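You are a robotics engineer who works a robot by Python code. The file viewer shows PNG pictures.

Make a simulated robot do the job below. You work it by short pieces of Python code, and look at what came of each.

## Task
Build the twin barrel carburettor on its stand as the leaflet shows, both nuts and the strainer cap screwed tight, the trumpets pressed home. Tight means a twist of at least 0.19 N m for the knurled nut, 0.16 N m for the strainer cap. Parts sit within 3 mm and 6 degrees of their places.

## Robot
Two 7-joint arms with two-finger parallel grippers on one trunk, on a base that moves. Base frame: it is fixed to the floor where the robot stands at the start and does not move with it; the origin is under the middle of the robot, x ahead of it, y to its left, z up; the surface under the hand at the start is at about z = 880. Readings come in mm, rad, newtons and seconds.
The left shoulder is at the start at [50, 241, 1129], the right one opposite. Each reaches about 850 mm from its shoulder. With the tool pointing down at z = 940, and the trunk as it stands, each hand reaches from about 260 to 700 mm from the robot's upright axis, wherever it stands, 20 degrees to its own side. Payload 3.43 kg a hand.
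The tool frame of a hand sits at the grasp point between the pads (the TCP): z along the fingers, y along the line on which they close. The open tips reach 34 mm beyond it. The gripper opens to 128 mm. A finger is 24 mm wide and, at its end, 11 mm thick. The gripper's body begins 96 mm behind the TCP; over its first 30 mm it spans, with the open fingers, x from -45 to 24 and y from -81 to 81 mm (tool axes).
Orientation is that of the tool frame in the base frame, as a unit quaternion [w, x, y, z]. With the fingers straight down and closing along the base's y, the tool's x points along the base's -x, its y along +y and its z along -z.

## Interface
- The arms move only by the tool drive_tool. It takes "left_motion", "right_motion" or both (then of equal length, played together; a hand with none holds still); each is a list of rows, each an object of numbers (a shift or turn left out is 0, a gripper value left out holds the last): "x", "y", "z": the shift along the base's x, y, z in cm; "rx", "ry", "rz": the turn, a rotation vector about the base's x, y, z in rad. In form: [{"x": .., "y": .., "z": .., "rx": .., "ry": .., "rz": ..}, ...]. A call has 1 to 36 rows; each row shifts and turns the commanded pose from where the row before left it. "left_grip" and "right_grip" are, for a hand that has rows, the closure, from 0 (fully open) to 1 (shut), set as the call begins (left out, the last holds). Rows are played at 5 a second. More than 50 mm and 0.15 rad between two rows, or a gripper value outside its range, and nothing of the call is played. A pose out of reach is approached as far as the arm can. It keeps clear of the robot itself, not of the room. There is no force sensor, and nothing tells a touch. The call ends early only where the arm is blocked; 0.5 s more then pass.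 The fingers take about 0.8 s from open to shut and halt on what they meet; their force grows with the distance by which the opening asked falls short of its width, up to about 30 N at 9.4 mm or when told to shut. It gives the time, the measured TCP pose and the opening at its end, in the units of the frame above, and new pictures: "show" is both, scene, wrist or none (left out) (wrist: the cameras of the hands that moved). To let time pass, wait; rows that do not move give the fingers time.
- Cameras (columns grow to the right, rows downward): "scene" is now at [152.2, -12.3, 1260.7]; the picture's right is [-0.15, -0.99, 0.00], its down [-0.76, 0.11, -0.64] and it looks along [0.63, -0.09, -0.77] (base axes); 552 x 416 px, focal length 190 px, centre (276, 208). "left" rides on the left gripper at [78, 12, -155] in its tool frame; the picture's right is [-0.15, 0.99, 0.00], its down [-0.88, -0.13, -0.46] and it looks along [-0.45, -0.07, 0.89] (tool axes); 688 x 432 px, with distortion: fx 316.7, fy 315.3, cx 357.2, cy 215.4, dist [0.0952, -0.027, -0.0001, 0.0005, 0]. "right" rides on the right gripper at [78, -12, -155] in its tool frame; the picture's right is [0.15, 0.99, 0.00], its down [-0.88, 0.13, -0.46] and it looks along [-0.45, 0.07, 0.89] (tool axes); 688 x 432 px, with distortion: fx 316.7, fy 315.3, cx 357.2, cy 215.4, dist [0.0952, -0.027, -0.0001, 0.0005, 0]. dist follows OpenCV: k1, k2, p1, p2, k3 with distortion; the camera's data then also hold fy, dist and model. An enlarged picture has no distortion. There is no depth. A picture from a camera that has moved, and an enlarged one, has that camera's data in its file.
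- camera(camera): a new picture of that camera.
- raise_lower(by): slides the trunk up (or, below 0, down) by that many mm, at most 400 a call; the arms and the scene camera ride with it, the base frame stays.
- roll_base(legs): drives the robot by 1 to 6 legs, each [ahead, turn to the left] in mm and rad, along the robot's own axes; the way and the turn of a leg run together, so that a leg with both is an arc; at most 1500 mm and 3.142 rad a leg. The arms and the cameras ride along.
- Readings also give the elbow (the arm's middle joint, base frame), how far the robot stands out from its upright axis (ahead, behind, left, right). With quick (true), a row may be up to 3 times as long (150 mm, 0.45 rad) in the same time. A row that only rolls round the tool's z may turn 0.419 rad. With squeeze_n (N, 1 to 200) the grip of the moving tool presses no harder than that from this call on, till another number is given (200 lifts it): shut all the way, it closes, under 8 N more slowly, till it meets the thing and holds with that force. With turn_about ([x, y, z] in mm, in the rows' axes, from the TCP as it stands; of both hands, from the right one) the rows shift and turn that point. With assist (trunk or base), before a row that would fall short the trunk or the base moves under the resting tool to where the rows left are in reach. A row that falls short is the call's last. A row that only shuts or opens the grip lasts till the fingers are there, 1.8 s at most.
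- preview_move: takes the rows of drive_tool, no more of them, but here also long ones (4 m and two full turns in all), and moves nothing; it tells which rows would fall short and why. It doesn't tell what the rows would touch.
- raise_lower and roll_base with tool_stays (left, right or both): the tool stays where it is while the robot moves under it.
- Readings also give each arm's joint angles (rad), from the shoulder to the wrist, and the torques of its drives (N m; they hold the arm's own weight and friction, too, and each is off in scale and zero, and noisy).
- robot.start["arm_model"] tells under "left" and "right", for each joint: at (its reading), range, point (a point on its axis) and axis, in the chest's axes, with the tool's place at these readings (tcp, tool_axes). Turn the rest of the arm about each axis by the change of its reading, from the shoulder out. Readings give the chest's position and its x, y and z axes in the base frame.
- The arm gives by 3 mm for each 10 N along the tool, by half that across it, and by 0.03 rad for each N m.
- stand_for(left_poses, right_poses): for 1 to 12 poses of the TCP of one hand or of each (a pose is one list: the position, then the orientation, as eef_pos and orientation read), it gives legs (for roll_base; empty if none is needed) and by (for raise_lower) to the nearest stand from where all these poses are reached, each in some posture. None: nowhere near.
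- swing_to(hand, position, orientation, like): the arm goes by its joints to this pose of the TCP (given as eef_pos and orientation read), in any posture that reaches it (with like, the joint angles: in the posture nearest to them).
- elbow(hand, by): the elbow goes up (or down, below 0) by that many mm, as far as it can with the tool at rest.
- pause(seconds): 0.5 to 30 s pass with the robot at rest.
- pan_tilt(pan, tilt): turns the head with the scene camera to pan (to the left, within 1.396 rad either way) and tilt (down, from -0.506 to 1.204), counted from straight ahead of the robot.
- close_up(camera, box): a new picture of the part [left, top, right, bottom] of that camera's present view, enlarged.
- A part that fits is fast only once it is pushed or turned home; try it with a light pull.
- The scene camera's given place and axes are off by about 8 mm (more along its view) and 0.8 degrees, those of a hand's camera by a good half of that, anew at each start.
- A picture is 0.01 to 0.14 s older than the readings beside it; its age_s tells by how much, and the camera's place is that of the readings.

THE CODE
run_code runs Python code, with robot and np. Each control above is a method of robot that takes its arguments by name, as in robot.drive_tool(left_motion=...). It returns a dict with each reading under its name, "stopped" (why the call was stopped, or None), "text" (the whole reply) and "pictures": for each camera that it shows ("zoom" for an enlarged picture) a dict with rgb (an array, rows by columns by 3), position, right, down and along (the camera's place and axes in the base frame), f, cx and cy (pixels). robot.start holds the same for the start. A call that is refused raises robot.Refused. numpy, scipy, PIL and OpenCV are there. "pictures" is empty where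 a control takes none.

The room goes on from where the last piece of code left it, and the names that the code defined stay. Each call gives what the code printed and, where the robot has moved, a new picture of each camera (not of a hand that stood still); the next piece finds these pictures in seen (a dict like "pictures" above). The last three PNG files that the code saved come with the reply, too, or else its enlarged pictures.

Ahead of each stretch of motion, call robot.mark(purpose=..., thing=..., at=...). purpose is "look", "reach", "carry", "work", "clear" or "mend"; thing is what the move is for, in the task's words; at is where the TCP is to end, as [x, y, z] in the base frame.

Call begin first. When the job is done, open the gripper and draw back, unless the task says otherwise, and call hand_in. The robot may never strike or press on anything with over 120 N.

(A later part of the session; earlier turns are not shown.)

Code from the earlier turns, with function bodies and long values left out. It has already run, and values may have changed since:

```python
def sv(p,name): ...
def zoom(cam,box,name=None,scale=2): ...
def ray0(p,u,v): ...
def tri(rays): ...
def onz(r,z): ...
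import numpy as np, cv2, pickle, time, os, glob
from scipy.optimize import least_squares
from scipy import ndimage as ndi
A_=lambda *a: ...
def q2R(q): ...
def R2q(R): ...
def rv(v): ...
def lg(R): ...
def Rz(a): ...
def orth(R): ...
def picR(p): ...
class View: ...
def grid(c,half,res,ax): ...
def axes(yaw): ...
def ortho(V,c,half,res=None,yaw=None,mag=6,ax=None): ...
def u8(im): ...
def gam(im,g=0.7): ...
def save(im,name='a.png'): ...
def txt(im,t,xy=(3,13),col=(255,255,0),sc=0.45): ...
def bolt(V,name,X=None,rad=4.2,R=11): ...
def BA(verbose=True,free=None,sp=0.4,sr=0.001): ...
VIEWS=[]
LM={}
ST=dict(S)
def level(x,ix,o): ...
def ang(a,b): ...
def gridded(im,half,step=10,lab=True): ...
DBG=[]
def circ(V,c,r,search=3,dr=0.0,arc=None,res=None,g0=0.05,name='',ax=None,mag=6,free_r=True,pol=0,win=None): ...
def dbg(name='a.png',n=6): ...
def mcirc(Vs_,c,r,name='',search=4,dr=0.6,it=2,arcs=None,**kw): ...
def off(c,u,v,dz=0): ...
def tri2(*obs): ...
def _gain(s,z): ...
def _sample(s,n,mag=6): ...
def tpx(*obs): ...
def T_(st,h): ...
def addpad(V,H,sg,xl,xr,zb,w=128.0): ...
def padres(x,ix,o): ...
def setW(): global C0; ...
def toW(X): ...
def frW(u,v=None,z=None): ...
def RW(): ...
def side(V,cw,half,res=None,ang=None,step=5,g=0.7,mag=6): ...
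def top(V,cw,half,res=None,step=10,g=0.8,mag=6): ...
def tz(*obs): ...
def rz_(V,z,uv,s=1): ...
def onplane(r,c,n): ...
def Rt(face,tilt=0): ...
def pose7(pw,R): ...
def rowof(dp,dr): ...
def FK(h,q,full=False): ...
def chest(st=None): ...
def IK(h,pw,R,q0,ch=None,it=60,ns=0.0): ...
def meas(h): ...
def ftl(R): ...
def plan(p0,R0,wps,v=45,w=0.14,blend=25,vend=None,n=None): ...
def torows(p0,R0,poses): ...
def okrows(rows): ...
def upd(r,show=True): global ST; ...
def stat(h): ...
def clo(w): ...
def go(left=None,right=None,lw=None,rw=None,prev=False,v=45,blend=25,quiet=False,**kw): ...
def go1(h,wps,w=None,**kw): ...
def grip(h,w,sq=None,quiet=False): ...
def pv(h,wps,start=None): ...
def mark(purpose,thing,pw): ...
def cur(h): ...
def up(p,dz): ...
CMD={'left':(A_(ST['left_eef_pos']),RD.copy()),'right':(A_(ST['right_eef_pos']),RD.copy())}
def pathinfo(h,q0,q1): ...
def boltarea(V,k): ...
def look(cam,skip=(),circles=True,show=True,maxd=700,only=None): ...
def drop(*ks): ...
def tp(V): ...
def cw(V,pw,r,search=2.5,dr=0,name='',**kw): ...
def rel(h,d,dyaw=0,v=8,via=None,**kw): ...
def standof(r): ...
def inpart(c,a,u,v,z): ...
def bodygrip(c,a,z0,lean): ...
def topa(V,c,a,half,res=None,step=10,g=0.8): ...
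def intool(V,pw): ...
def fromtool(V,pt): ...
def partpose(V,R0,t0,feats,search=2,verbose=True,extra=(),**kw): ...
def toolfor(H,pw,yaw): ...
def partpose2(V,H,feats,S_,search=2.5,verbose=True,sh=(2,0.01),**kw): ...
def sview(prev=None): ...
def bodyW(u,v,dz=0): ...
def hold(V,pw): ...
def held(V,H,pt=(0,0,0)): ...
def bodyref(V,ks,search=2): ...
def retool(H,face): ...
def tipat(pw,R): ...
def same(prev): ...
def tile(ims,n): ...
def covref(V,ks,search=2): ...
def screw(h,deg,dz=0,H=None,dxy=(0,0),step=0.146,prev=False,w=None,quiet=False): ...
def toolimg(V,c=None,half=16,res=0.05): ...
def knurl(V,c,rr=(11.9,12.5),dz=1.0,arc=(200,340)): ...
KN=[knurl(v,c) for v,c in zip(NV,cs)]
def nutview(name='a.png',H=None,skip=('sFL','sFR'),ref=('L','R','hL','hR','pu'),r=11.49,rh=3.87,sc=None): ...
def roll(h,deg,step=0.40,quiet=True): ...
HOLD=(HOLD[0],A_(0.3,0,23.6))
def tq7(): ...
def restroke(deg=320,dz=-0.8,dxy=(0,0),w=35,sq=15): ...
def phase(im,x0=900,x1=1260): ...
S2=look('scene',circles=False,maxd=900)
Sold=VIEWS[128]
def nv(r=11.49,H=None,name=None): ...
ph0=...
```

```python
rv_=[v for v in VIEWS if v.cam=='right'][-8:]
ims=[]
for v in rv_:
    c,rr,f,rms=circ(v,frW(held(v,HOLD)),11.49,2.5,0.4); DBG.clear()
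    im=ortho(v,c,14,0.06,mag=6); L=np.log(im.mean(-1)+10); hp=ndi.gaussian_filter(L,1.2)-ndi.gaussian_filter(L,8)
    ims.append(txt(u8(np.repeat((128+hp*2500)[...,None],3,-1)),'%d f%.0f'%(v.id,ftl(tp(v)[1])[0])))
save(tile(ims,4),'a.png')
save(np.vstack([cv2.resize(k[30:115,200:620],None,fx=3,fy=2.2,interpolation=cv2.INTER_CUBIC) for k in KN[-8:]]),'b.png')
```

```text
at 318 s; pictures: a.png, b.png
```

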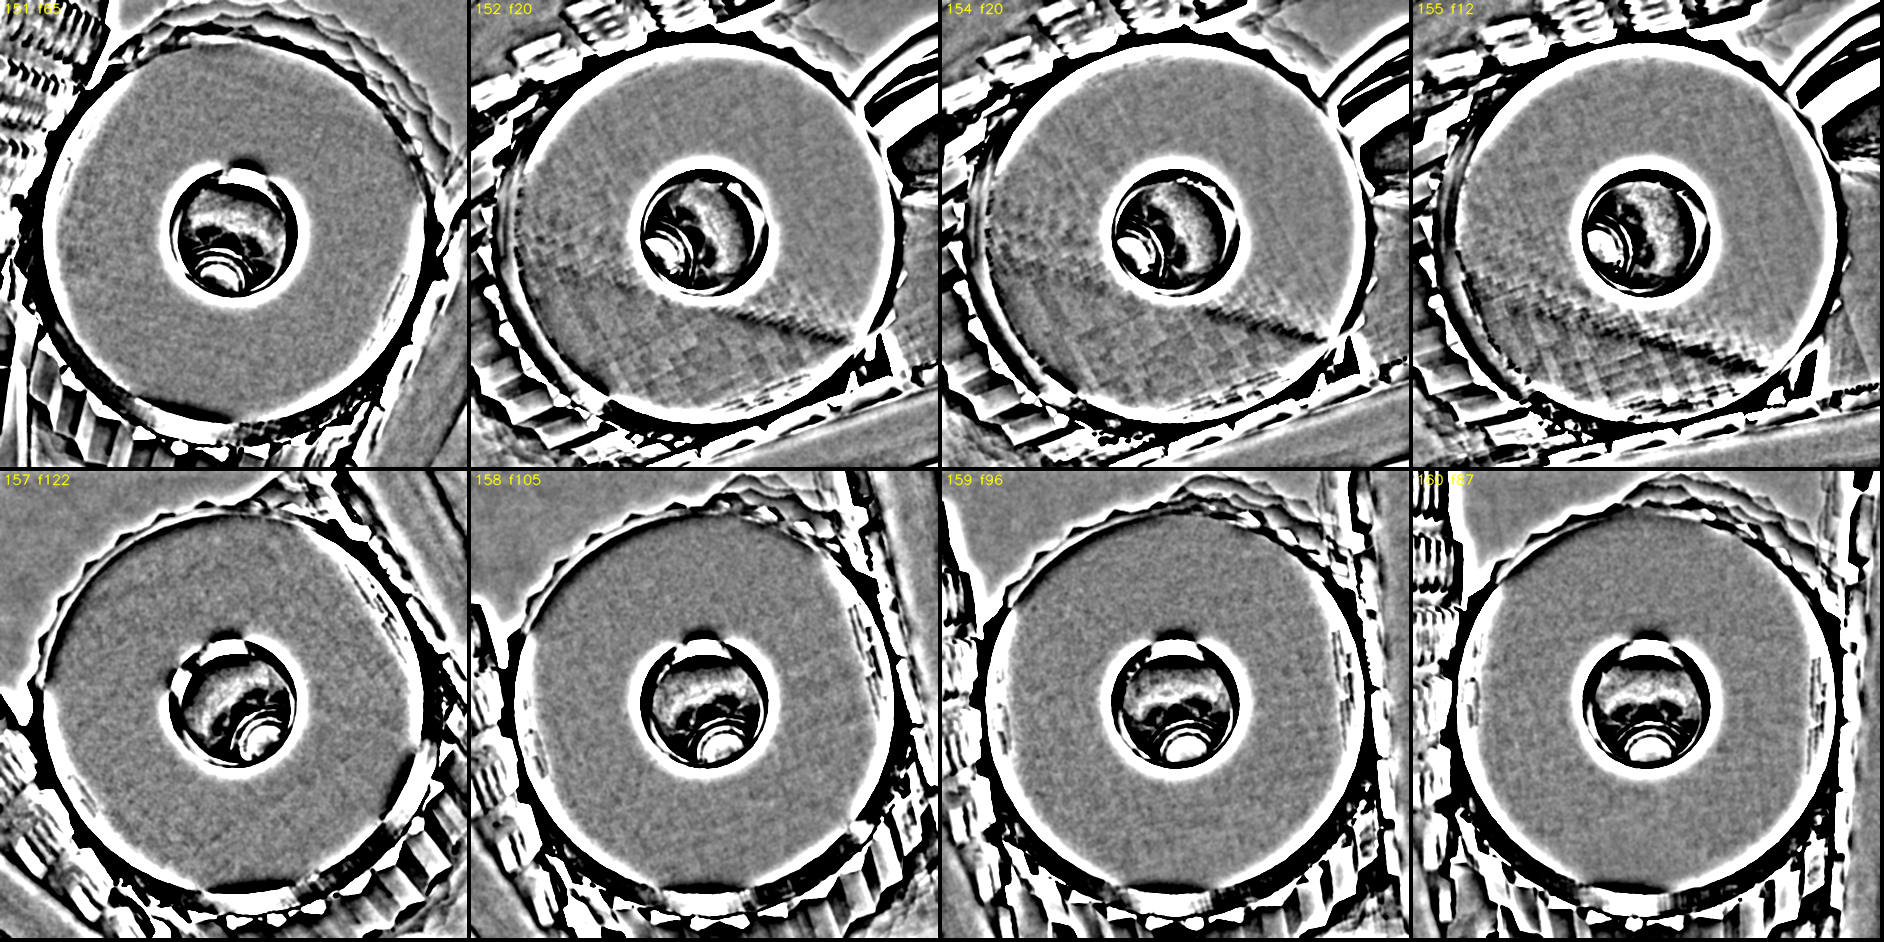

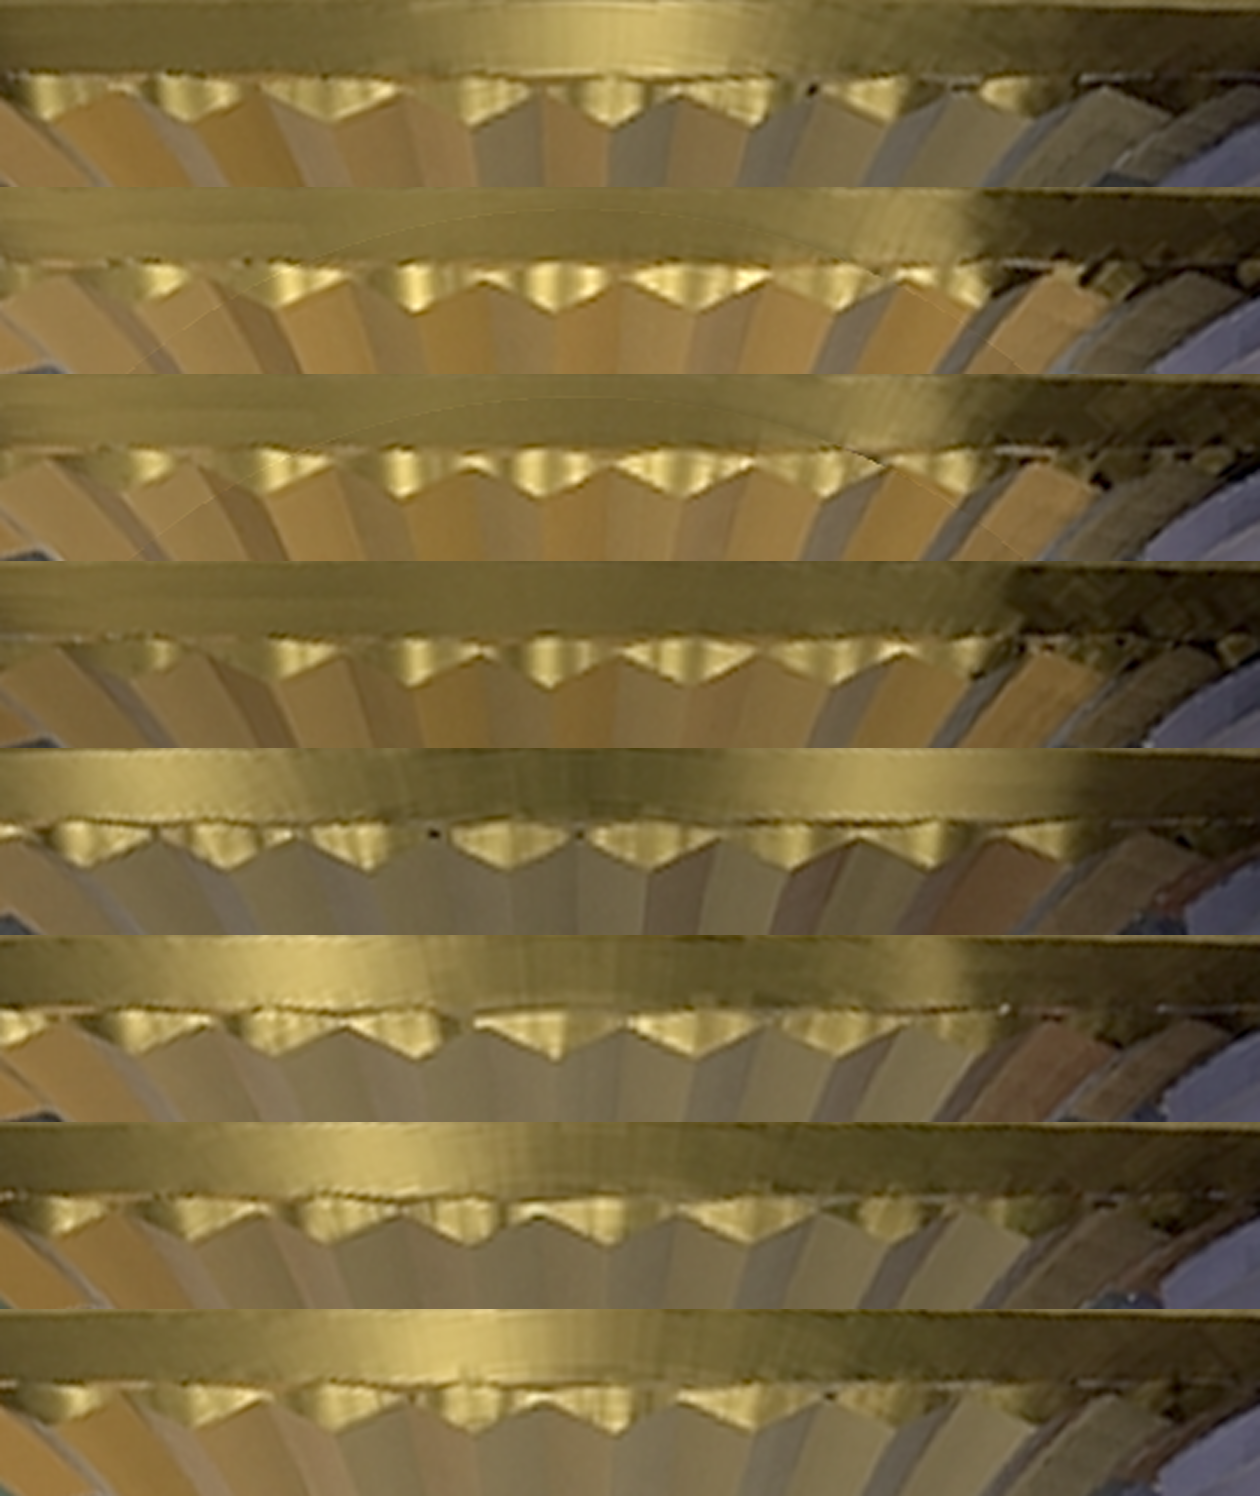

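```python
for k in range(2):
    roll('right',30,step=0.1,quiet=False)
    V=nv(); print('   world',(ftl(tp(V)[1])[0]+phase(KN[-1])[0])%11.25)
    if tq7()>0.33: break
def strips(n=5,name='b.png'): save(np.vstack([cv2.resize(k[50:105,140:620],None,fx=3,fy=2.6,interpolation=cv2.INTER_CUBIC) for k in KN[-n:]]),name)
strips(5)
```

```text
t322.4 right W [-59.6  -2.2 172.1] ftl [56.84 -0.16 -0.2 ] w 23.8 m-c [-2.  -2.   2.2] [-1.6 -0.5 -6.6] q [ 1.92 -0.2  -1.84  1.17  2.03 -1.41  2.2 ] tq [13.47, 2.81, 5.21, -3.03, 0.12, -0.7, -0.01]
   face 56.91 nut [-58.1   -0.91 148.08] r 11.42 tool [-0.91 -0.05 23.6 ] phase 10.20 amp 0.56 tq7 -0.01 w 23.8
   world 10.855007513239812
t327.8 right W [-58.3  -0.7 171.9] ftl [26.98 -0.42 -0.21] w 23.9 m-c [-0.7 -0.5  2. ] [-4.1  5.8 -4.2] q [ 1.97 -0.21 -1.9   1.18  2.1  -1.37  2.7 ] tq [12.83, 2.49, 4.93, -1.72, 0.49, -0.94, 0.02]
   face 27.08 nut [-58.03  -0.53 148.16] r 11.42 tool [-0.06 -0.04 23.6 ] phase 4.35 amp 1.15 tq7 0.02 w 23.9
   world 8.930649312961123
at 331 s; pictures: scene, right, b.png
```

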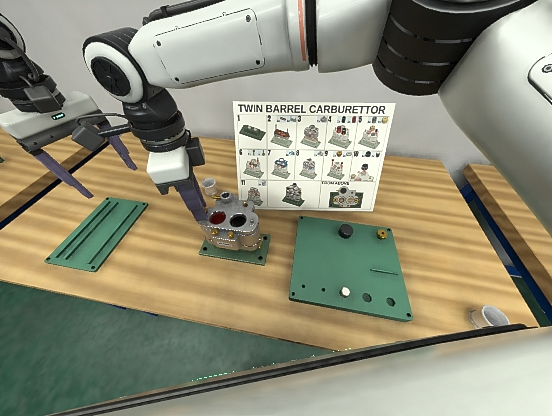

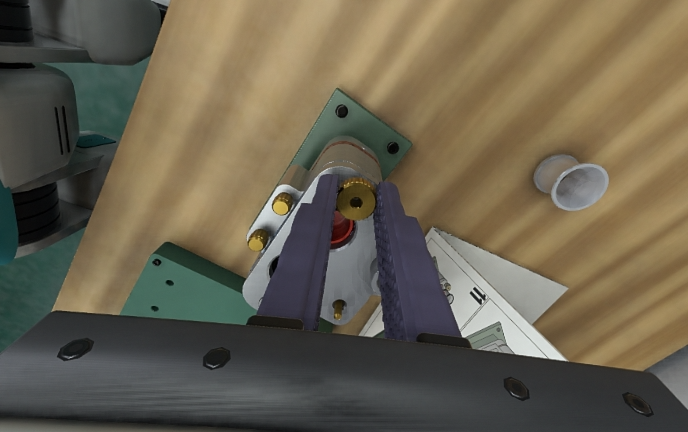

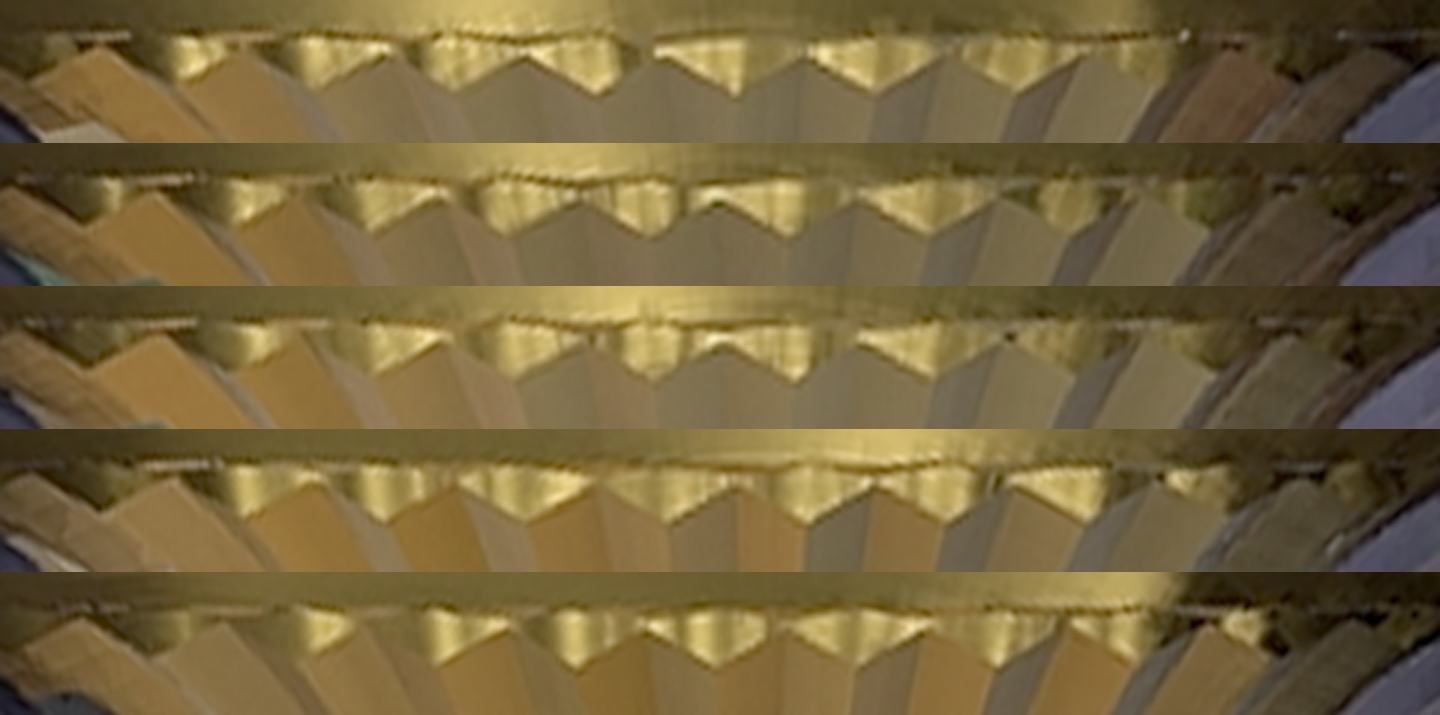

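```python
RV=[v for v in VIEWS[119:] if v.cam=='right' and v.id!=153]
print(len(RV),len(KN),[(v.id,int(round(ftl(tp(v)[1])[0]))) for v in RV])
def strip(k,lab=''): return txt(cv2.resize(k[55:100,140:620],None,fx=3,fy=2.6,interpolation=cv2.INTER_CUBIC),lab)
if len(RV)==len(KN):
    sel=[(v,k) for v,k in zip(RV,KN) if 5<ftl(tp(v)[1])[0]<30]+[(v,k) for v,k in zip(RV,KN) if 50<ftl(tp(v)[1])[0]<75]
    save(np.vstack([strip(k,'%d f%.1f'%(v.id,ftl(tp(v)[1])[0])) for v,k in sel]),'a.png')
    sel=[(v,k) for v,k in zip(RV,KN) if 80<ftl(tp(v)[1])[0]<135]
    save(np.vstack([strip(k,'%d f%.1f'%(v.id,ftl(tp(v)[1])[0])) for v,k in sel]),'b.png')
```

```text
34 34 [(119, -19), (121, -19), (123, 160), (125, 21), (127, -20), (129, -20), (130, 234), (131, 127), (132, 20), (134, -20), (135, 234), (136, 127), (137, 20), (139, -20), (140, 220), (141, 170), (142, 120), (143, 70), (144, 20), (146, -60), (147, -110), (148, 200), (149, 155), (150, 110), (151, 65), (152, 20), (154, 20), (155, 12), (157, 122), (158, 105), (159, 96), (160, 87), (161, 57), (162, 27)]
at 331 s; pictures: a.png, b.png
```

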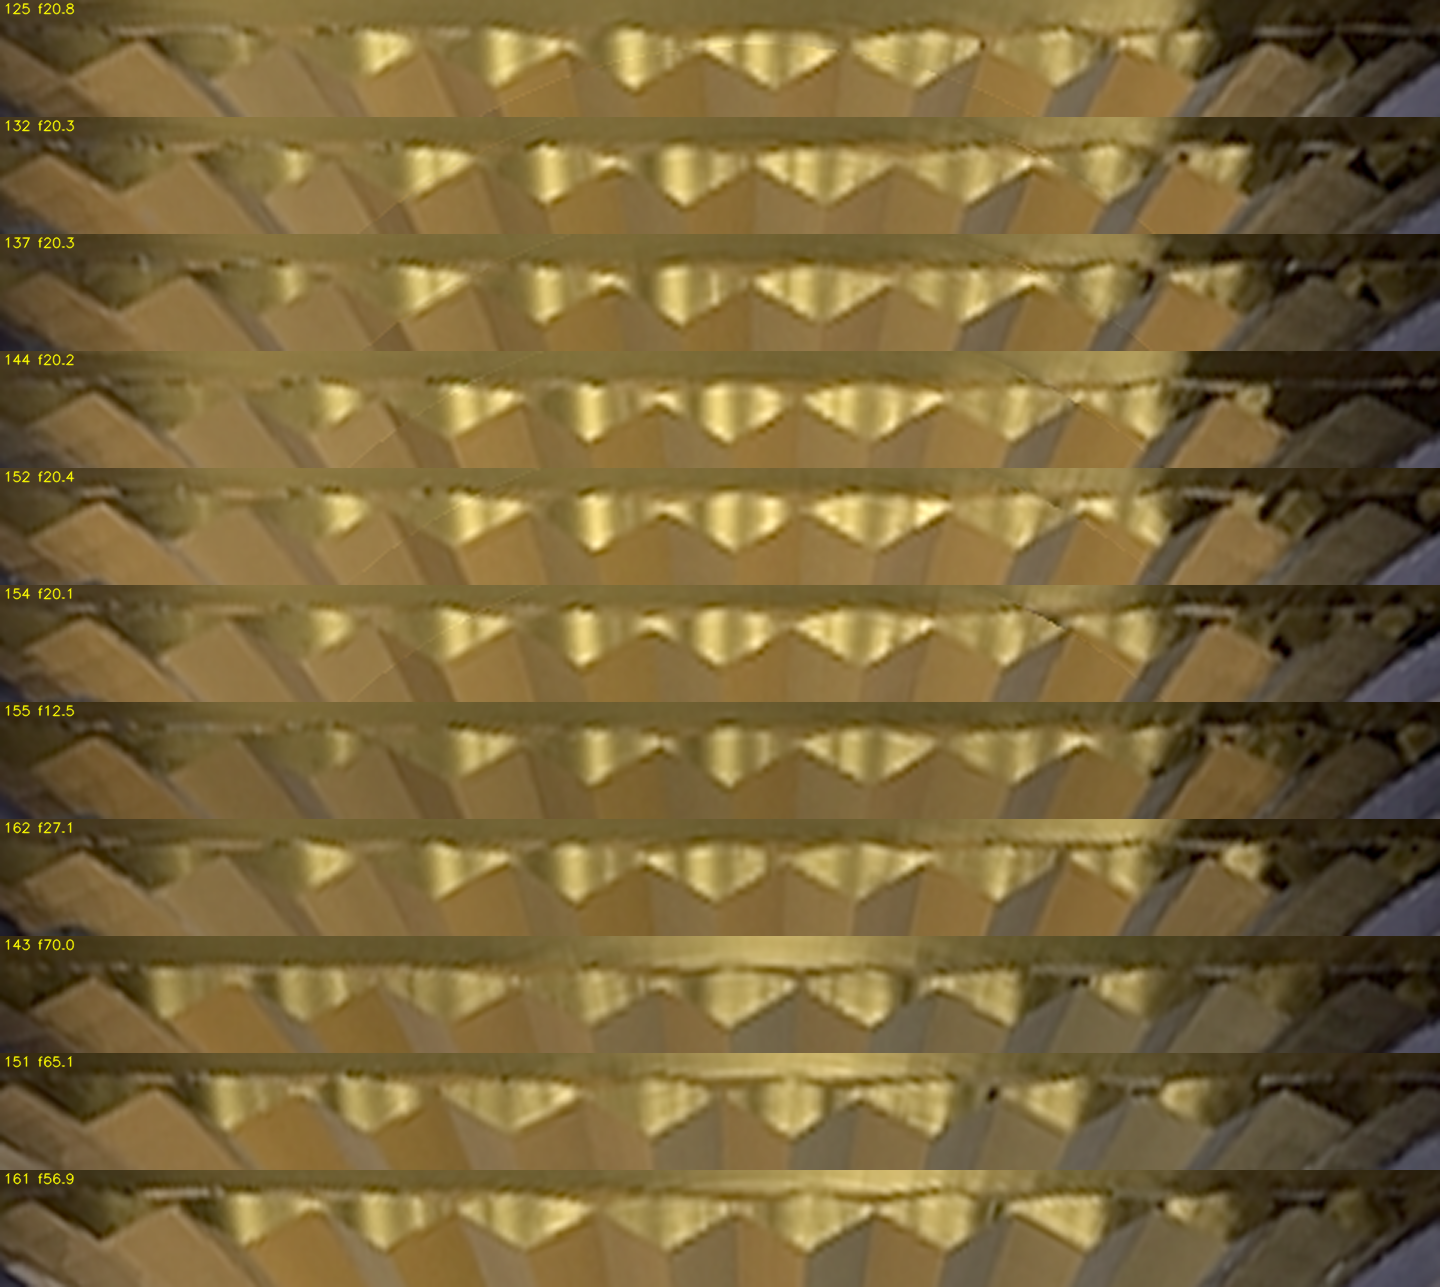

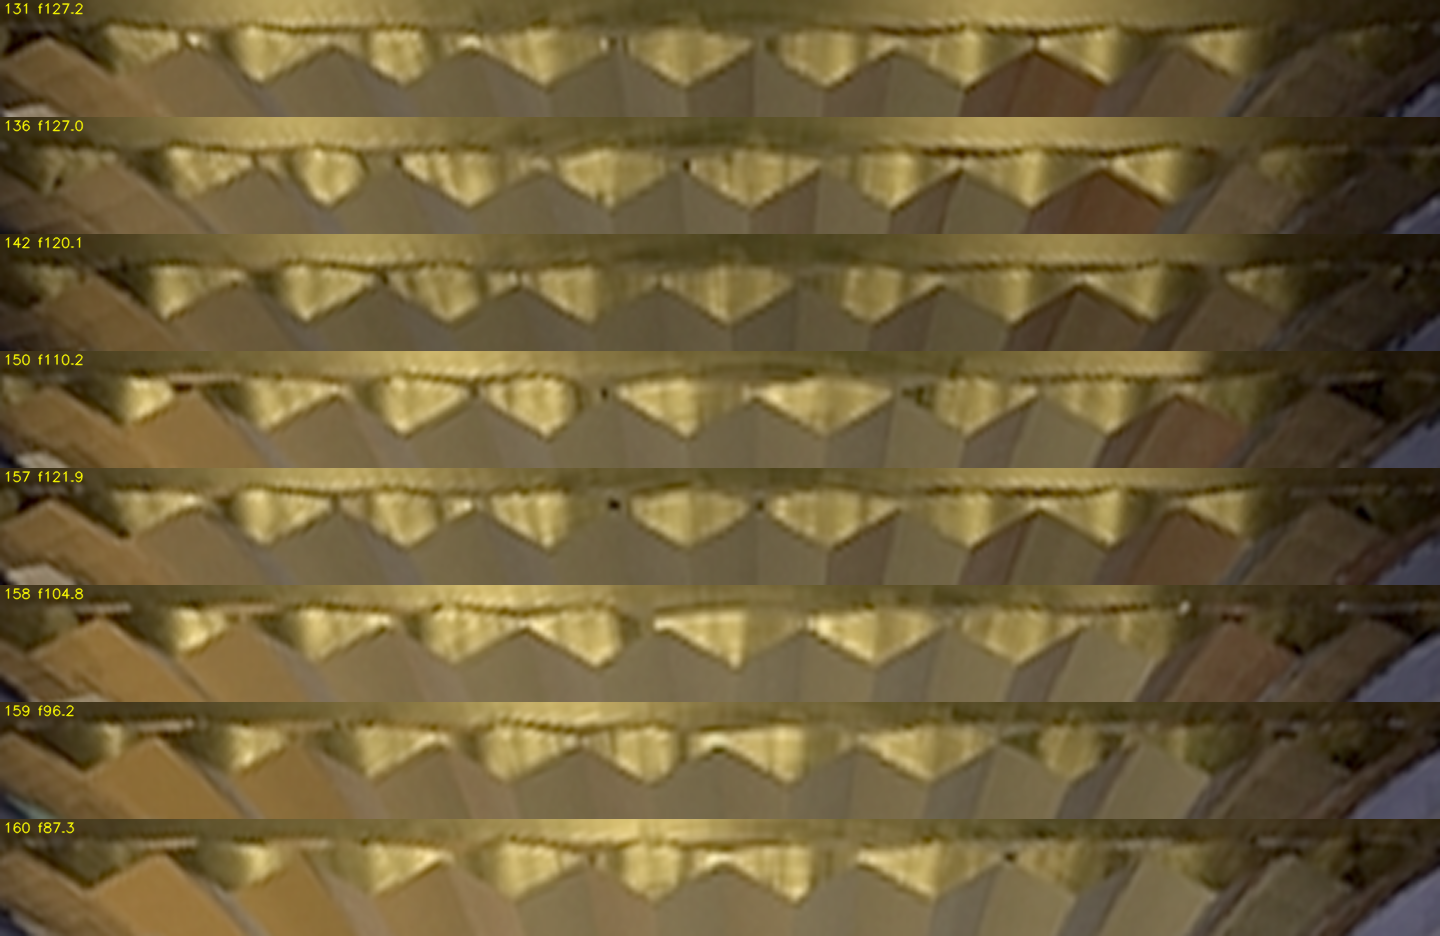

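```python
def holeimg(v,H=None,half=5,res=0.02):
    R,t=v.body(); pn=frW(held(v,H or HOLD)); c,rr,f,rms=circ(v,pn,11.49,2.5,0.4); DBG.clear()
    o=v.pose()[1]; c=o+(c-o)*11.49/rr
    d=o-c; d[2]=0; d/=np.linalg.norm(d); e1=np.cross(d,[0,0,1.]); 
    return ortho(v,c,half,res,ax=(-e1,-d),mag=6),c,d
ids=[125,132,137,144,152,154,155,162,150,157,158,159,160,151,161,143]
HI={i:holeimg(VIEWS[i]) for i in ids}
save(tile([txt(u8(np.clip((HI[i][0]/255)**0.6*420,0,255))[100:500,60:440],'%d f%.0f'%(i,ftl(tp(VIEWS[i])[1])[0])) for i in ids],4),'a.png')
```

```text
at 331 s; pictures: a.png
```

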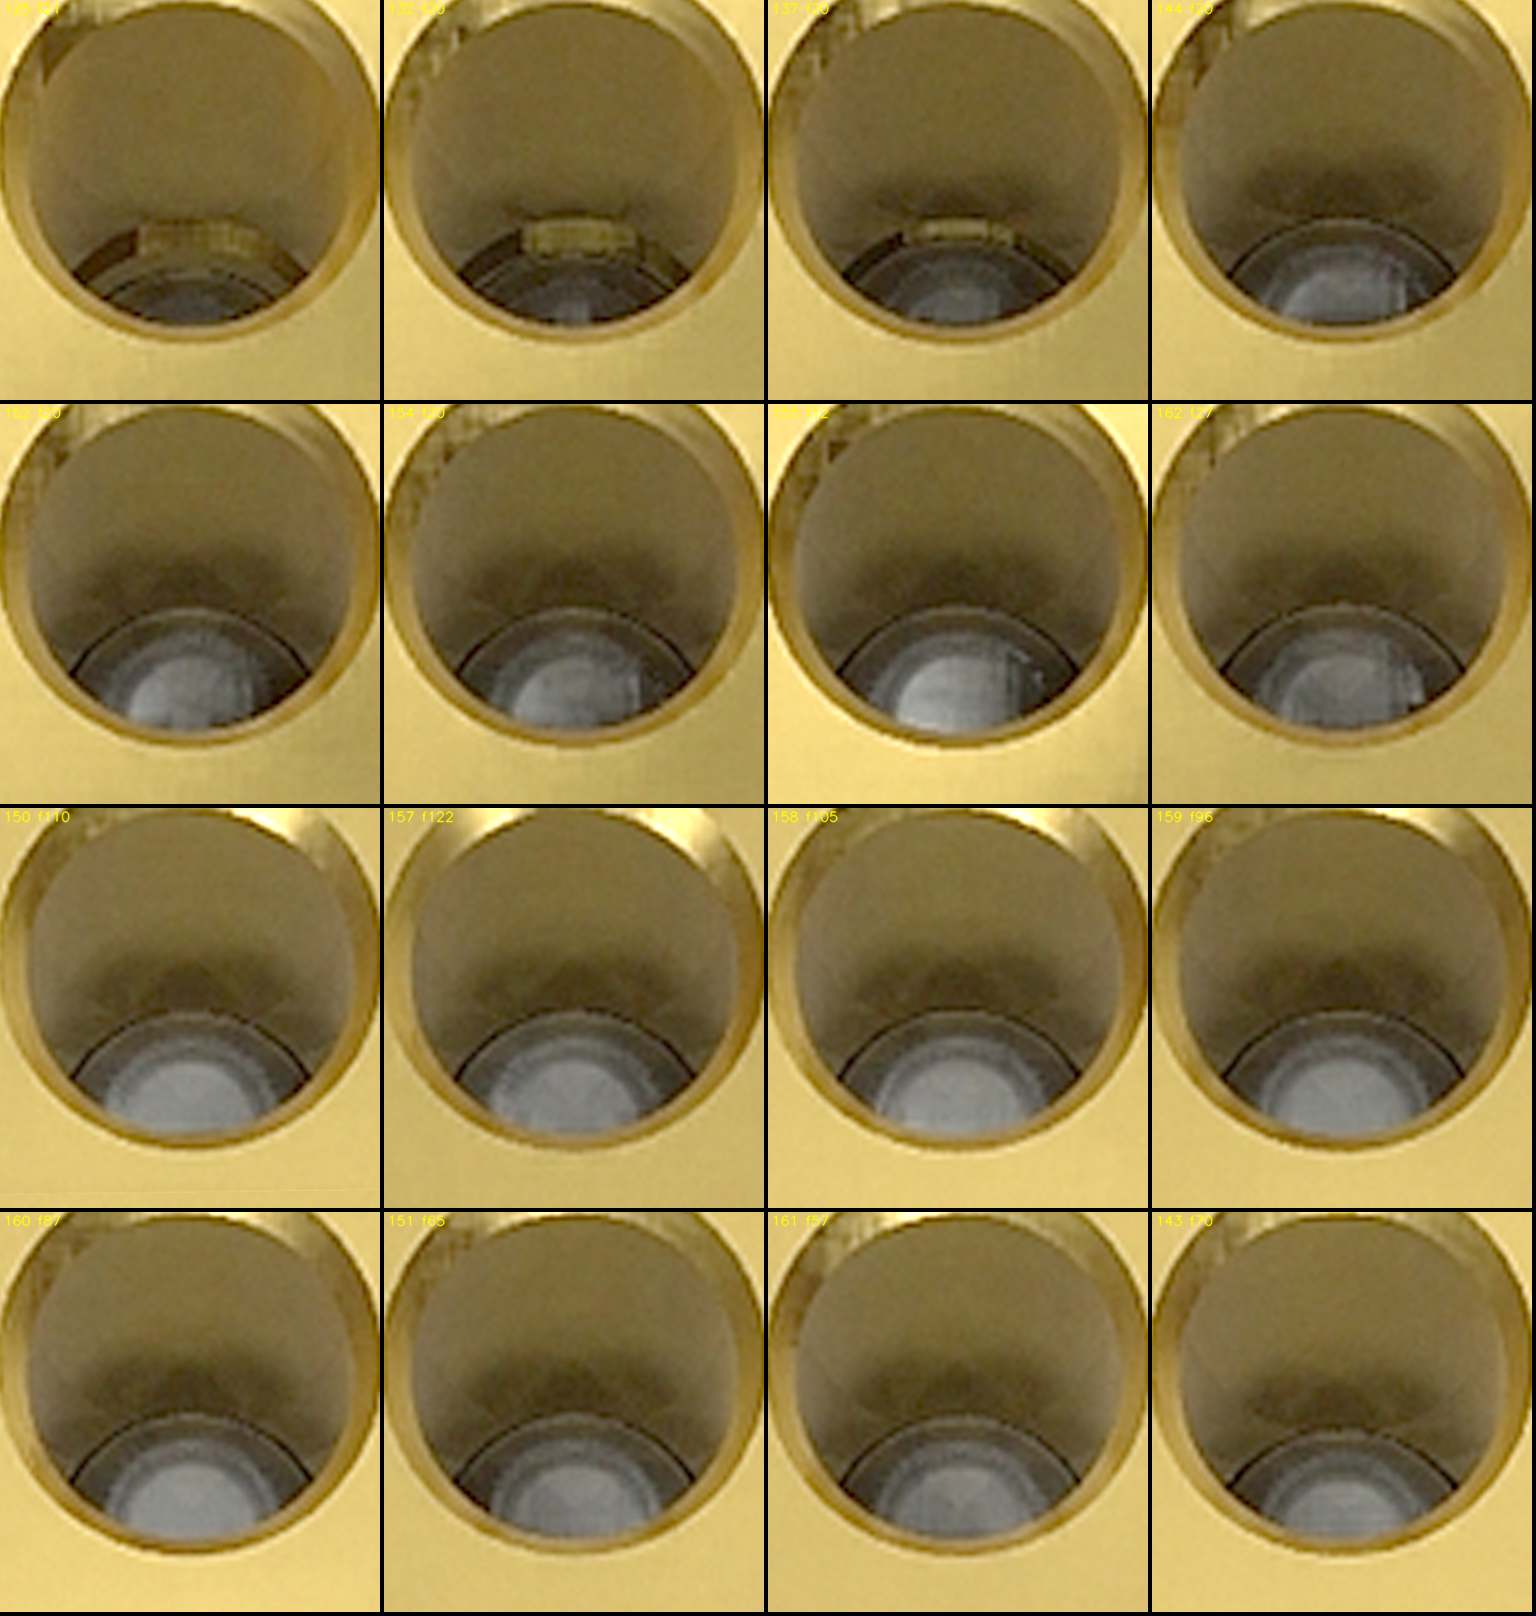

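```python
def studdepth(v,H=None):
    im,c,d=holeimg(v,H); L=np.log(im.mean(-1)+10); res=0.02
    G=ndi.gaussian_filter(L,2.5)
    # hole rim (dark thin line r~3.87): radial gradient fit
    th=np.radians(np.r_[np.arange(0,360,2.)]); rr=np.arange(3.6,4.15,0.01)/res; c0=249.5
    U=c0+rr[None]*np.cos(th)[:,None]; W=c0+rr[None]*np.sin(th)[:,None]
    P=ndi.map_coordinates(G,[W,U],order=1); g=np.abs(np.gradient(P,axis=1)); k=g.argmax(1); ok=(g.max(1)>0.004)&(k>0)&(k<len(rr)-1)
    pu,pv_=U[np.arange(len(th)),k][ok],W[np.arange(len(th)),k][ok]
    h=least_squares(lambda q:np.hypot(pu-q[0],pv_-q[1])-q[2],[c0,c0,193],loss='cauchy',f_scale=1).x
    # stud edge: dark arc of r~2.85
    D=ndi.gaussian_filter(L,2.2)-ndi.gaussian_filter(L,6); th=np.radians(np.arange(-140,-39,2.)); best=(9,)
    def sc(q): return ndi.map_coordinates(D,[q[1]+142*np.sin(th),q[0]+142*np.cos(th)],order=1).mean()
    for y in np.arange(430,480,1.):
        for x in np.arange(244,257,1.):
            s=sc((x,y))
            if s<best[0]: best=(s,x,y)
    from scipy.optimize import minimize
    q=minimize(sc,best[1:],method='Nelder-Mead',options=dict(xatol=0.01,fatol=1e-7,initial_simplex=A_(best[1:])+A_([[0,0],[1,0],[0,1]]))).x
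    o=v.pose()[1]; tn=np.hypot(*(o-c)[:2])/(o-c)[2]; s=(q[1]-h[1])*res; Hh=(o-c)[2]
    return s/(tn-s/Hh), (q[0]-h[0])*res, (q[1]-249.5)*res/(tn-s/Hh)
for v in RV[12:]:
    print(v.id,'f%.0f'%ftl(tp(v)[1])[0],np.round(studdepth(v),3))
```

```text
137 f20 [10.52 -0.02 10.58]
139 f-20 [10.41  0.02 10.41]
140 f220 [10.04  0.   10.01]
141 f170 [9.87 0.02 9.88]
142 f120 [9.8  0.   9.76]
143 f70 [9.65 0.01 9.63]
144 f20 [ 9.54 -0.    9.58]
146 f-60 [ 9.6  -0.02  9.6 ]
147 f-110 [ 9.47 -0.01  9.46]
148 f200 [9.29 0.   9.28]
149 f155 [ 9.11 -0.    9.11]
150 f110 [9.01 0.01 8.96]
151 f65 [8.88 0.02 8.87]
152 f20 [8.88 0.   8.91]
154 f20 [8.86 0.02 8.88]
155 f12 [8.76 0.01 8.81]
157 f122 [8.98 0.03 8.96]
158 f105 [8.95 0.04 8.94]
159 f96 [8.95 0.05 8.95]
160 f87 [8.88 0.03 8.87]
161 f57 [8.76 0.05 8.77]
162 f27 [8.77 0.02 8.79]
at 331 s; pictures: none, as the robot has not moved
```

```python
V=nv(); print(np.round(studdepth(V),3),(ftl(tp(V)[1])[0]+phase(KN[-1])[0])%11.25)
grip('right',35,sq=30)
V=nv(); print(np.round(studdepth(V),3),(ftl(tp(V)[1])[0]+phase(KN[-1])[0])%11.25)
save(np.vstack(KN[-3:]),'a.png')
```

```text
face 26.95 nut [-58.03  -0.88 148.27] r 11.41 tool [ 0.09 -0.04 23.6 ] phase 6.56 amp 1.12 tq7 0.02 w 23.9
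[8.75 0.02 8.75] 11.017571927727559
t339.9 right W [-57.4  -1.9 170.4] ftl [26.98 -0.17 -0.15] w 34.8 m-c [ 0.2 -1.7  0.5] [-1.1  2.5 -4.2] q [ 1.97 -0.21 -1.9   1.18  2.1  -1.37  2.7 ] tq [13.15, 2.65, 5.64, -3.3, -0.07, -0.03, -0.1]
   face 26.99 nut [-58.02  -0.88 147.71] r 11.42 tool [-0.23  0.94 23.6 ] phase 7.14 amp 0.80 tq7 -0.1 w 34.8
[8.74 0.04 8.77] 0.3835651454654112
at 341 s; pictures: scene, right, a.png
```

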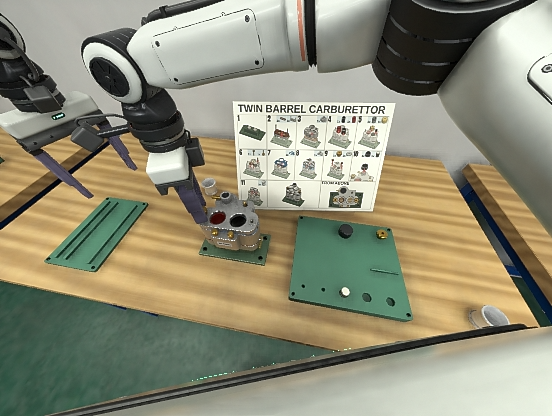

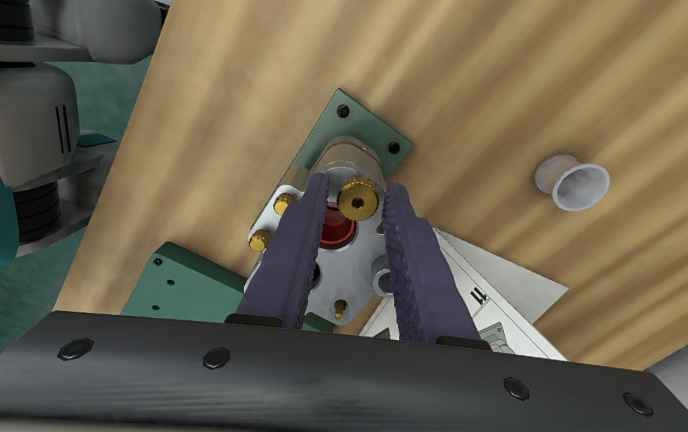

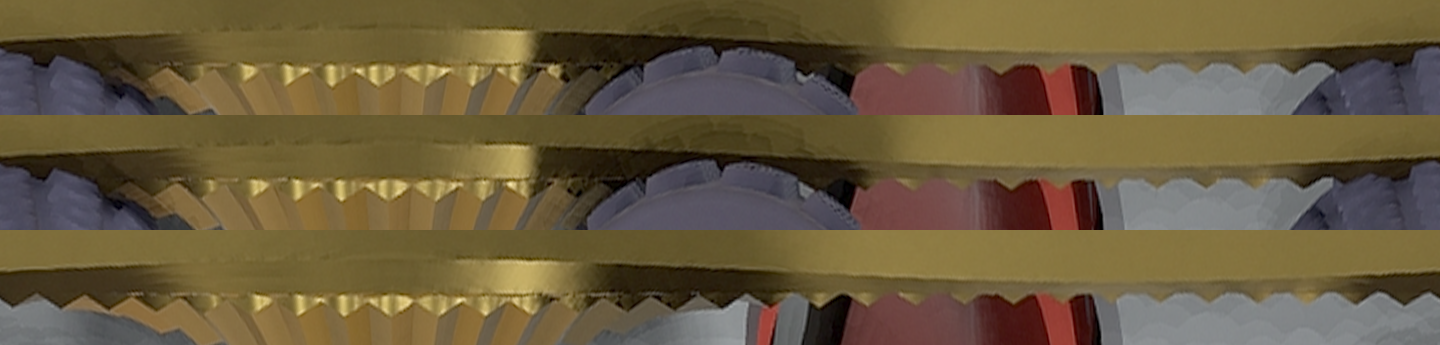

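```python
roll('right',-100)
p,R=cur('right'); go(right=[(p+A_(-0.1,0.6,0.6),R,3)],blend=0,quiet=True)
grip('right',0,sq=30)
roll('right',100,step=0.2,quiet=False)
V=nv(); print(np.round(studdepth(V),3),(ftl(tp(V)[1])[0]+phase(KN[-1])[0])%11.25)
grip('right',35,sq=30)
V=nv(); print(np.round(studdepth(V),3),(ftl(tp(V)[1])[0]+phase(KN[-1])[0])%11.25)
save(np.vstack(KN[-3:]),'a.png')
```

```text
t343.6 right W [-58.8  -0.5 171.9] ftl [126.98  -0.43   0.19] w 24.1 m-c [-1.1 -1.   1.4] [-5.4 -1.  -4.2] q [ 1.86 -0.19 -1.74  1.17  1.92 -1.48  1.  ] tq [14.06, 1.27, 6.24, -2.47, 0.0, -0.25, -0.05]
t346.5 right W [-59.1  -0.5 171. ] ftl [27.39 -0.17 -0.15] w 23.7 m-c [-1.4 -1.   0.5] [-1.1  2.5  3. ] q [ 1.97 -0.21 -1.9   1.17  2.1  -1.37  2.69] tq [15.95, 3.84, 6.82, -3.81, -0.04, 0.06, 0.09]
   face 27.50 nut [-58.14  -0.84 148.14] r 11.40 tool [ 0.02 -0.09 23.6 ] phase 9.93 amp 1.06 tq7 0.09 w 23.7
[ 8.58 -0.01  8.6 ] 3.680292445761978
t348.1 right W [-59.1  -0.8 171.3] ftl [26.91 -0.26 -0.23] w 34.6 m-c [-1.4 -1.2  0.8] [-3.   3.2 -5.5] q [ 1.97 -0.21 -1.9   1.17  2.1  -1.37  2.69] tq [13.0, 2.25, 5.23, -3.3, -0.15, 0.08, -0.04]
   face 26.97 nut [-58.54  -0.82 148.56] r 11.36 tool [ 0.28 -0.13 23.6 ] phase 10.20 amp 0.82 tq7 -0.04 w 34.6
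[8.57 0.01 8.59] 3.4173228009662324
at 348 s; pictures: scene, a.png
```

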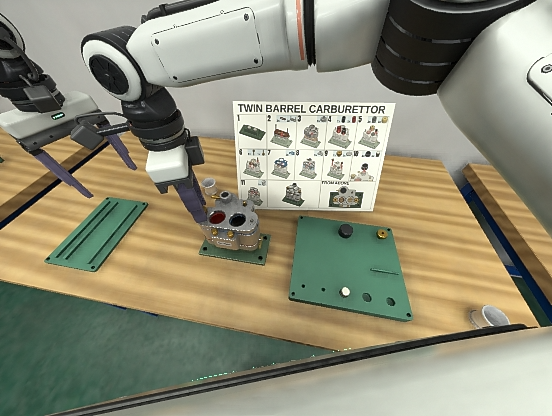

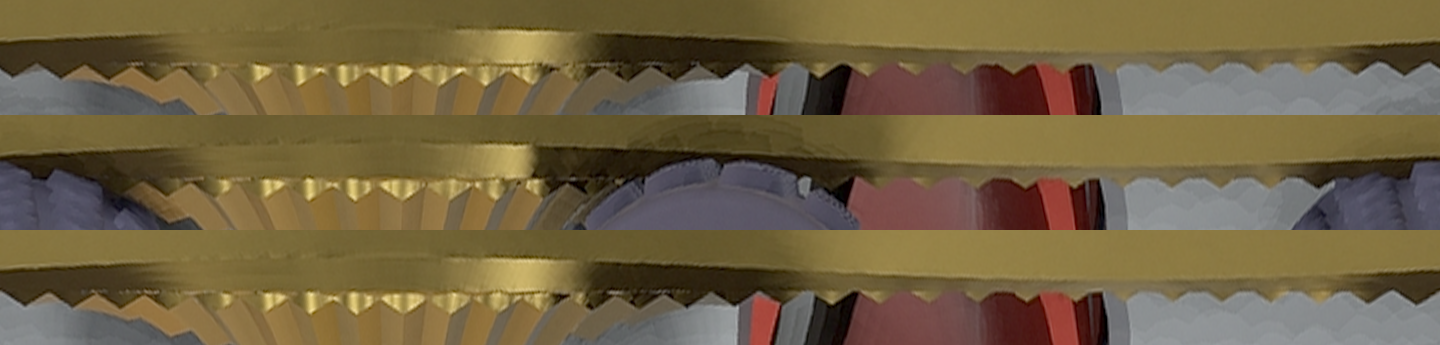

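```python
def rollrows(h,angs,quiet=False):
    p0,R0=CMD[h]; z=R0[:,2]
    r=robot.drive_tool(**{h+'_motion':[dict(rx=float(z[0]*x),ry=float(z[1]*x),rz=float(z[2]*x)) for x in angs]}); CMD[h]=(p0,rv(z*sum(angs))@R0); upd(r)
    if r.get('stopped'): print(r['text'])
    if not quiet: stat(h)
def tighten(deg,step=0.2):
    a=np.radians(deg); tail=[0.12,0.07,0.04,0.03]; n=int(np.ceil((a-sum(tail)-0.1)/step)); rollrows('right',[0.1]+[(a-sum(tail)-0.1)/n]*n+tail)
roll('right',-150)
p,R=cur('right'); go(right=[(p+A_(0.1,-0.3,-1.0),R,3)],blend=0,quiet=True)
grip('right',0,sq=200)
tighten(150)
V=nv(); print(np.round(studdepth(V),3),(ftl(tp(V)[1])[0]+phase(KN[-1])[0])%11.25)
save(np.vstack(KN[-3:]),'a.png')
```

```text
t351.4 right W [-58.2   0.5 170.2] ftl [176.87  -0.35   0.1 ] w 23.3 m-c [-0.7  0.3  0.6] [ 0.6 -5.  -6.1] q [ 1.8  -0.18 -1.68  1.17  1.84 -1.53  0.14] tq [13.53, 1.35, 6.21, -1.82, 0.1, -0.05, -0.06]
t355.2 right W [-58.7   0.9 171.4] ftl [26.66 -0.39  0.27] w 24.1 m-c [-1.1  0.8  1.8] [ 3.7  9.2 -9.8] q [ 1.96 -0.21 -1.89  1.18  2.09 -1.37  2.71] tq [12.49, 1.28, 5.4, -2.07, 0.78, -0.86, 0.05]
   face 26.55 nut [-58.42   0.6  147.74] r 11.46 tool [-0.86 -0.   23.59] phase 10.83 amp 0.97 tq7 0.05 w 24.1
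[ 8.45 -0.02  8.46] 3.6334782920080073
at 357 s; pictures: scene, right, a.png
```

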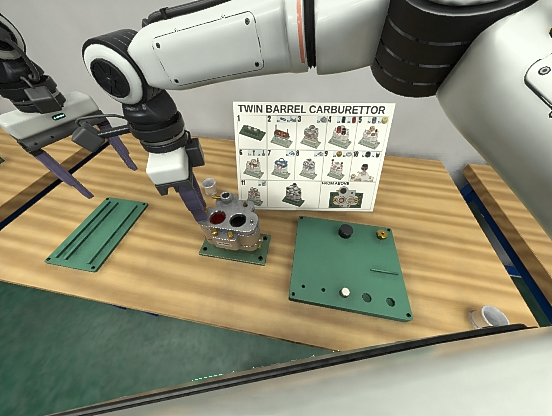

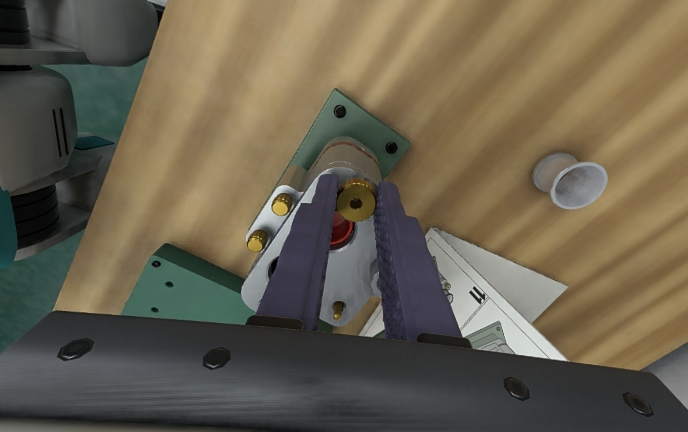

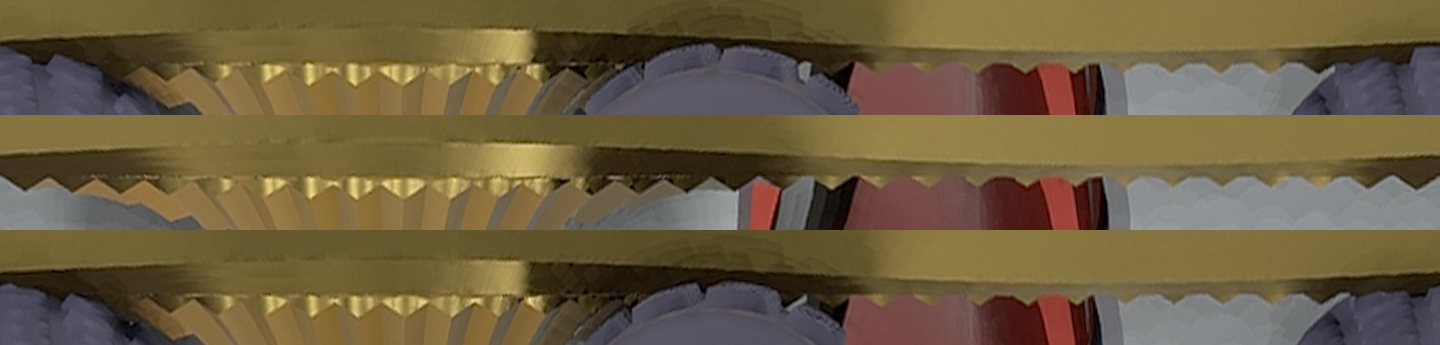

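```python
p,R=cur('right')
mark('clear','first knurled nut',up(p,35))
grip('right',42,sq=15,quiet=True)
nR=A_(383.25,79.34,45.3); Rn=Rt(215); gR=up(nR,24.0)
wps=[(up(p,40),R,20),((40,5,215),Rt(75),40),((250,45,170),Rt(160),45),(up(gR,55),Rn,40),(up(gR,22),Rn,15)]
go(right=wps,prev=True)
mark('reach','second knurled nut',gR)
go(right=wps,blend=25)
V=look('right',circles=True,skip=['sFL','sFR']); DBG.clear(); BA(2); setW(); print(list(V.obs),tp(V)[0],ftl(tp(V)[1]))
c=cw(V,nR,11.49,2.5,0.3,name='nutR'); cw(V,nR,3.87,2.5,0.2,name='hole'); dbg('a.png'); VR2=V
```

```text
preview 29 every row is in reach
t364.3 right W [382.4  77.8  92.9] ftl [215.05  -0.14  -0.39] w 41.9 m-c [-0.8 -1.6  1.6] [6.9 1.9 1. ] q [ 1.72  1.3  -1.82  2.16  1.54 -1.46 -1.  ] tq [8.31, -1.56, 5.93, 0.02, -0.19, 0.09, -0.08]
scene [-7.29  5.25  0.77 -7.88  3.18  4.46] sd [0.21 0.33 0.35 0.44 0.36 0.33]
left [-1.71 -0.3   1.58 12.79  0.91  1.36] sd [0.17 0.17 0.39 0.71 0.69 0.45]
right [ 0.76  2.07  6.91  0.26 -4.75  5.01] sd [0.09 0.08 0.38 0.26 0.23 0.29]
167 right n 2 rms 0.03 dp [-0.65  0.54  0.    0.22  0.25 -0.8 ] []
168 right n 2 rms 0.04 dp [-0.68 -0.57 -0.48 -0.14 -0.09 -0.25] []
['tFR', 'tNR'] [383.22  77.28  92.44] [215.03  -0.15  -0.29]
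nutR right [383.41  79.32  45.3 ] r 11.47 f 1.00 rms 0.02
hole right [383.41  79.32  45.3 ] r 3.85 f 1.00 rms 0.01
at 364 s; pictures: scene, right, a.png
```

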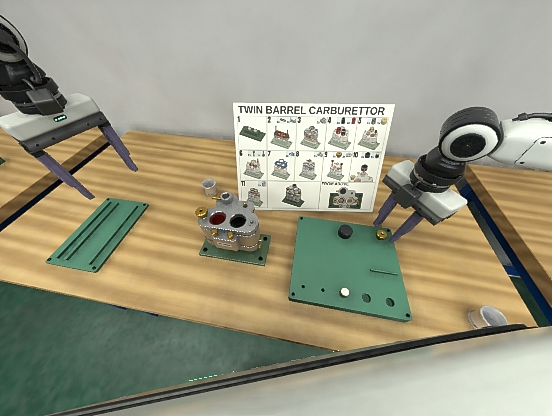

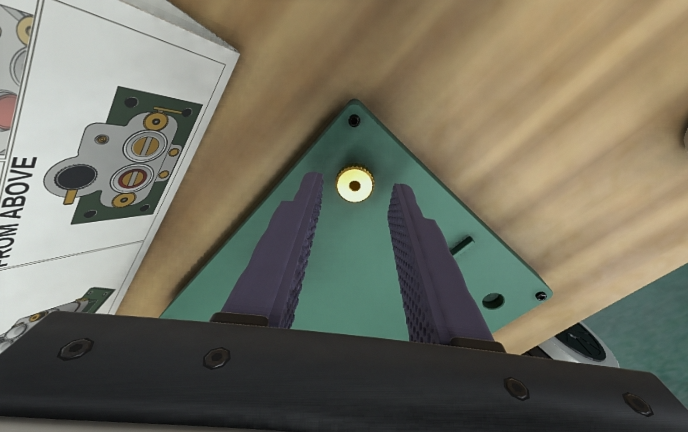

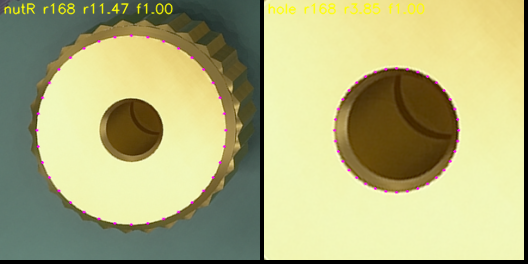

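```python
p,R=cur('right'); g=A_(p[0]+0.1,p[1]+1.4,68.0)
mark('reach','second knurled nut',g)
go(right=[(g,R,8)],blend=0)
V=look('right',circles=False,skip=['sFL','sFR']); BA(False); setW(); print(list(V.obs),tp(V)[0]); c=cw(V,(383.41,79.32,45.3),11.49,2.5,0.3,name='nutR'); print(intool(V,c))
S=look('scene',circles=False,maxd=900); BA(False); setW(); print(list(S.obs),S.dp.round(3))
bl=cw(S,(-23.05,0.05,126.4),20.1,3,name='boreL'); br=cw(S,(24.85,0.56,126.4),20.1,3,name='boreR'); 
cw(S,(-58,0,146.6),3.87,3,name='nutL hole'); cw(S,(58.7,0.4,128.4),8.7,3,name='washR')
dbg('a.png'); save(tile([top(S,(0,10,126.4),85,0.2),side(S,(58.7,0.4,135),(25,25),0.06)],2),'b.png')
```

```text
t365.5 right W [383.1  78.7  69.1] ftl [214.89  -0.14  -0.39] w 41.9 m-c [-0.3 -2.   1.1] [ 6.9  1.9 -1.8] q [ 1.67  1.29 -1.84  2.14  1.49 -1.4  -0.99] tq [8.57, -0.93, 6.47, 0.13, -0.21, 0.03, -0.04]
['tFR', 'tNR'] [383.4   78.34  69.56]
nutR right [383.4   79.28  45.3 ] r 11.46 f 1.00 rms 0.03
[ 0.48 -0.64 24.26]
['tFL', 'tFR', 'tNL', 'tNR', 'sNR', 'sNL', 'sFR', 'gNL', 'gNR', 'gFL', 'gFR'] [ 0.04  0.04  0.03 -0.    0.   -0.  ]
boreL scene [-24.01   1.32 126.4 ] r 19.68 f 0.70 rms 0.12
boreR scene [ 23.39   1.88 126.4 ] r 19.87 f 0.67 rms 0.12
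nutL hole scene [-57.97   0.67 146.6 ] r 3.76 f 0.77 rms 0.08
washR scene [ 56.77  -0.02 128.4 ] r 8.72 f 0.47 rms 0.12
at 365 s; pictures: scene, right, a.png, b.png
```

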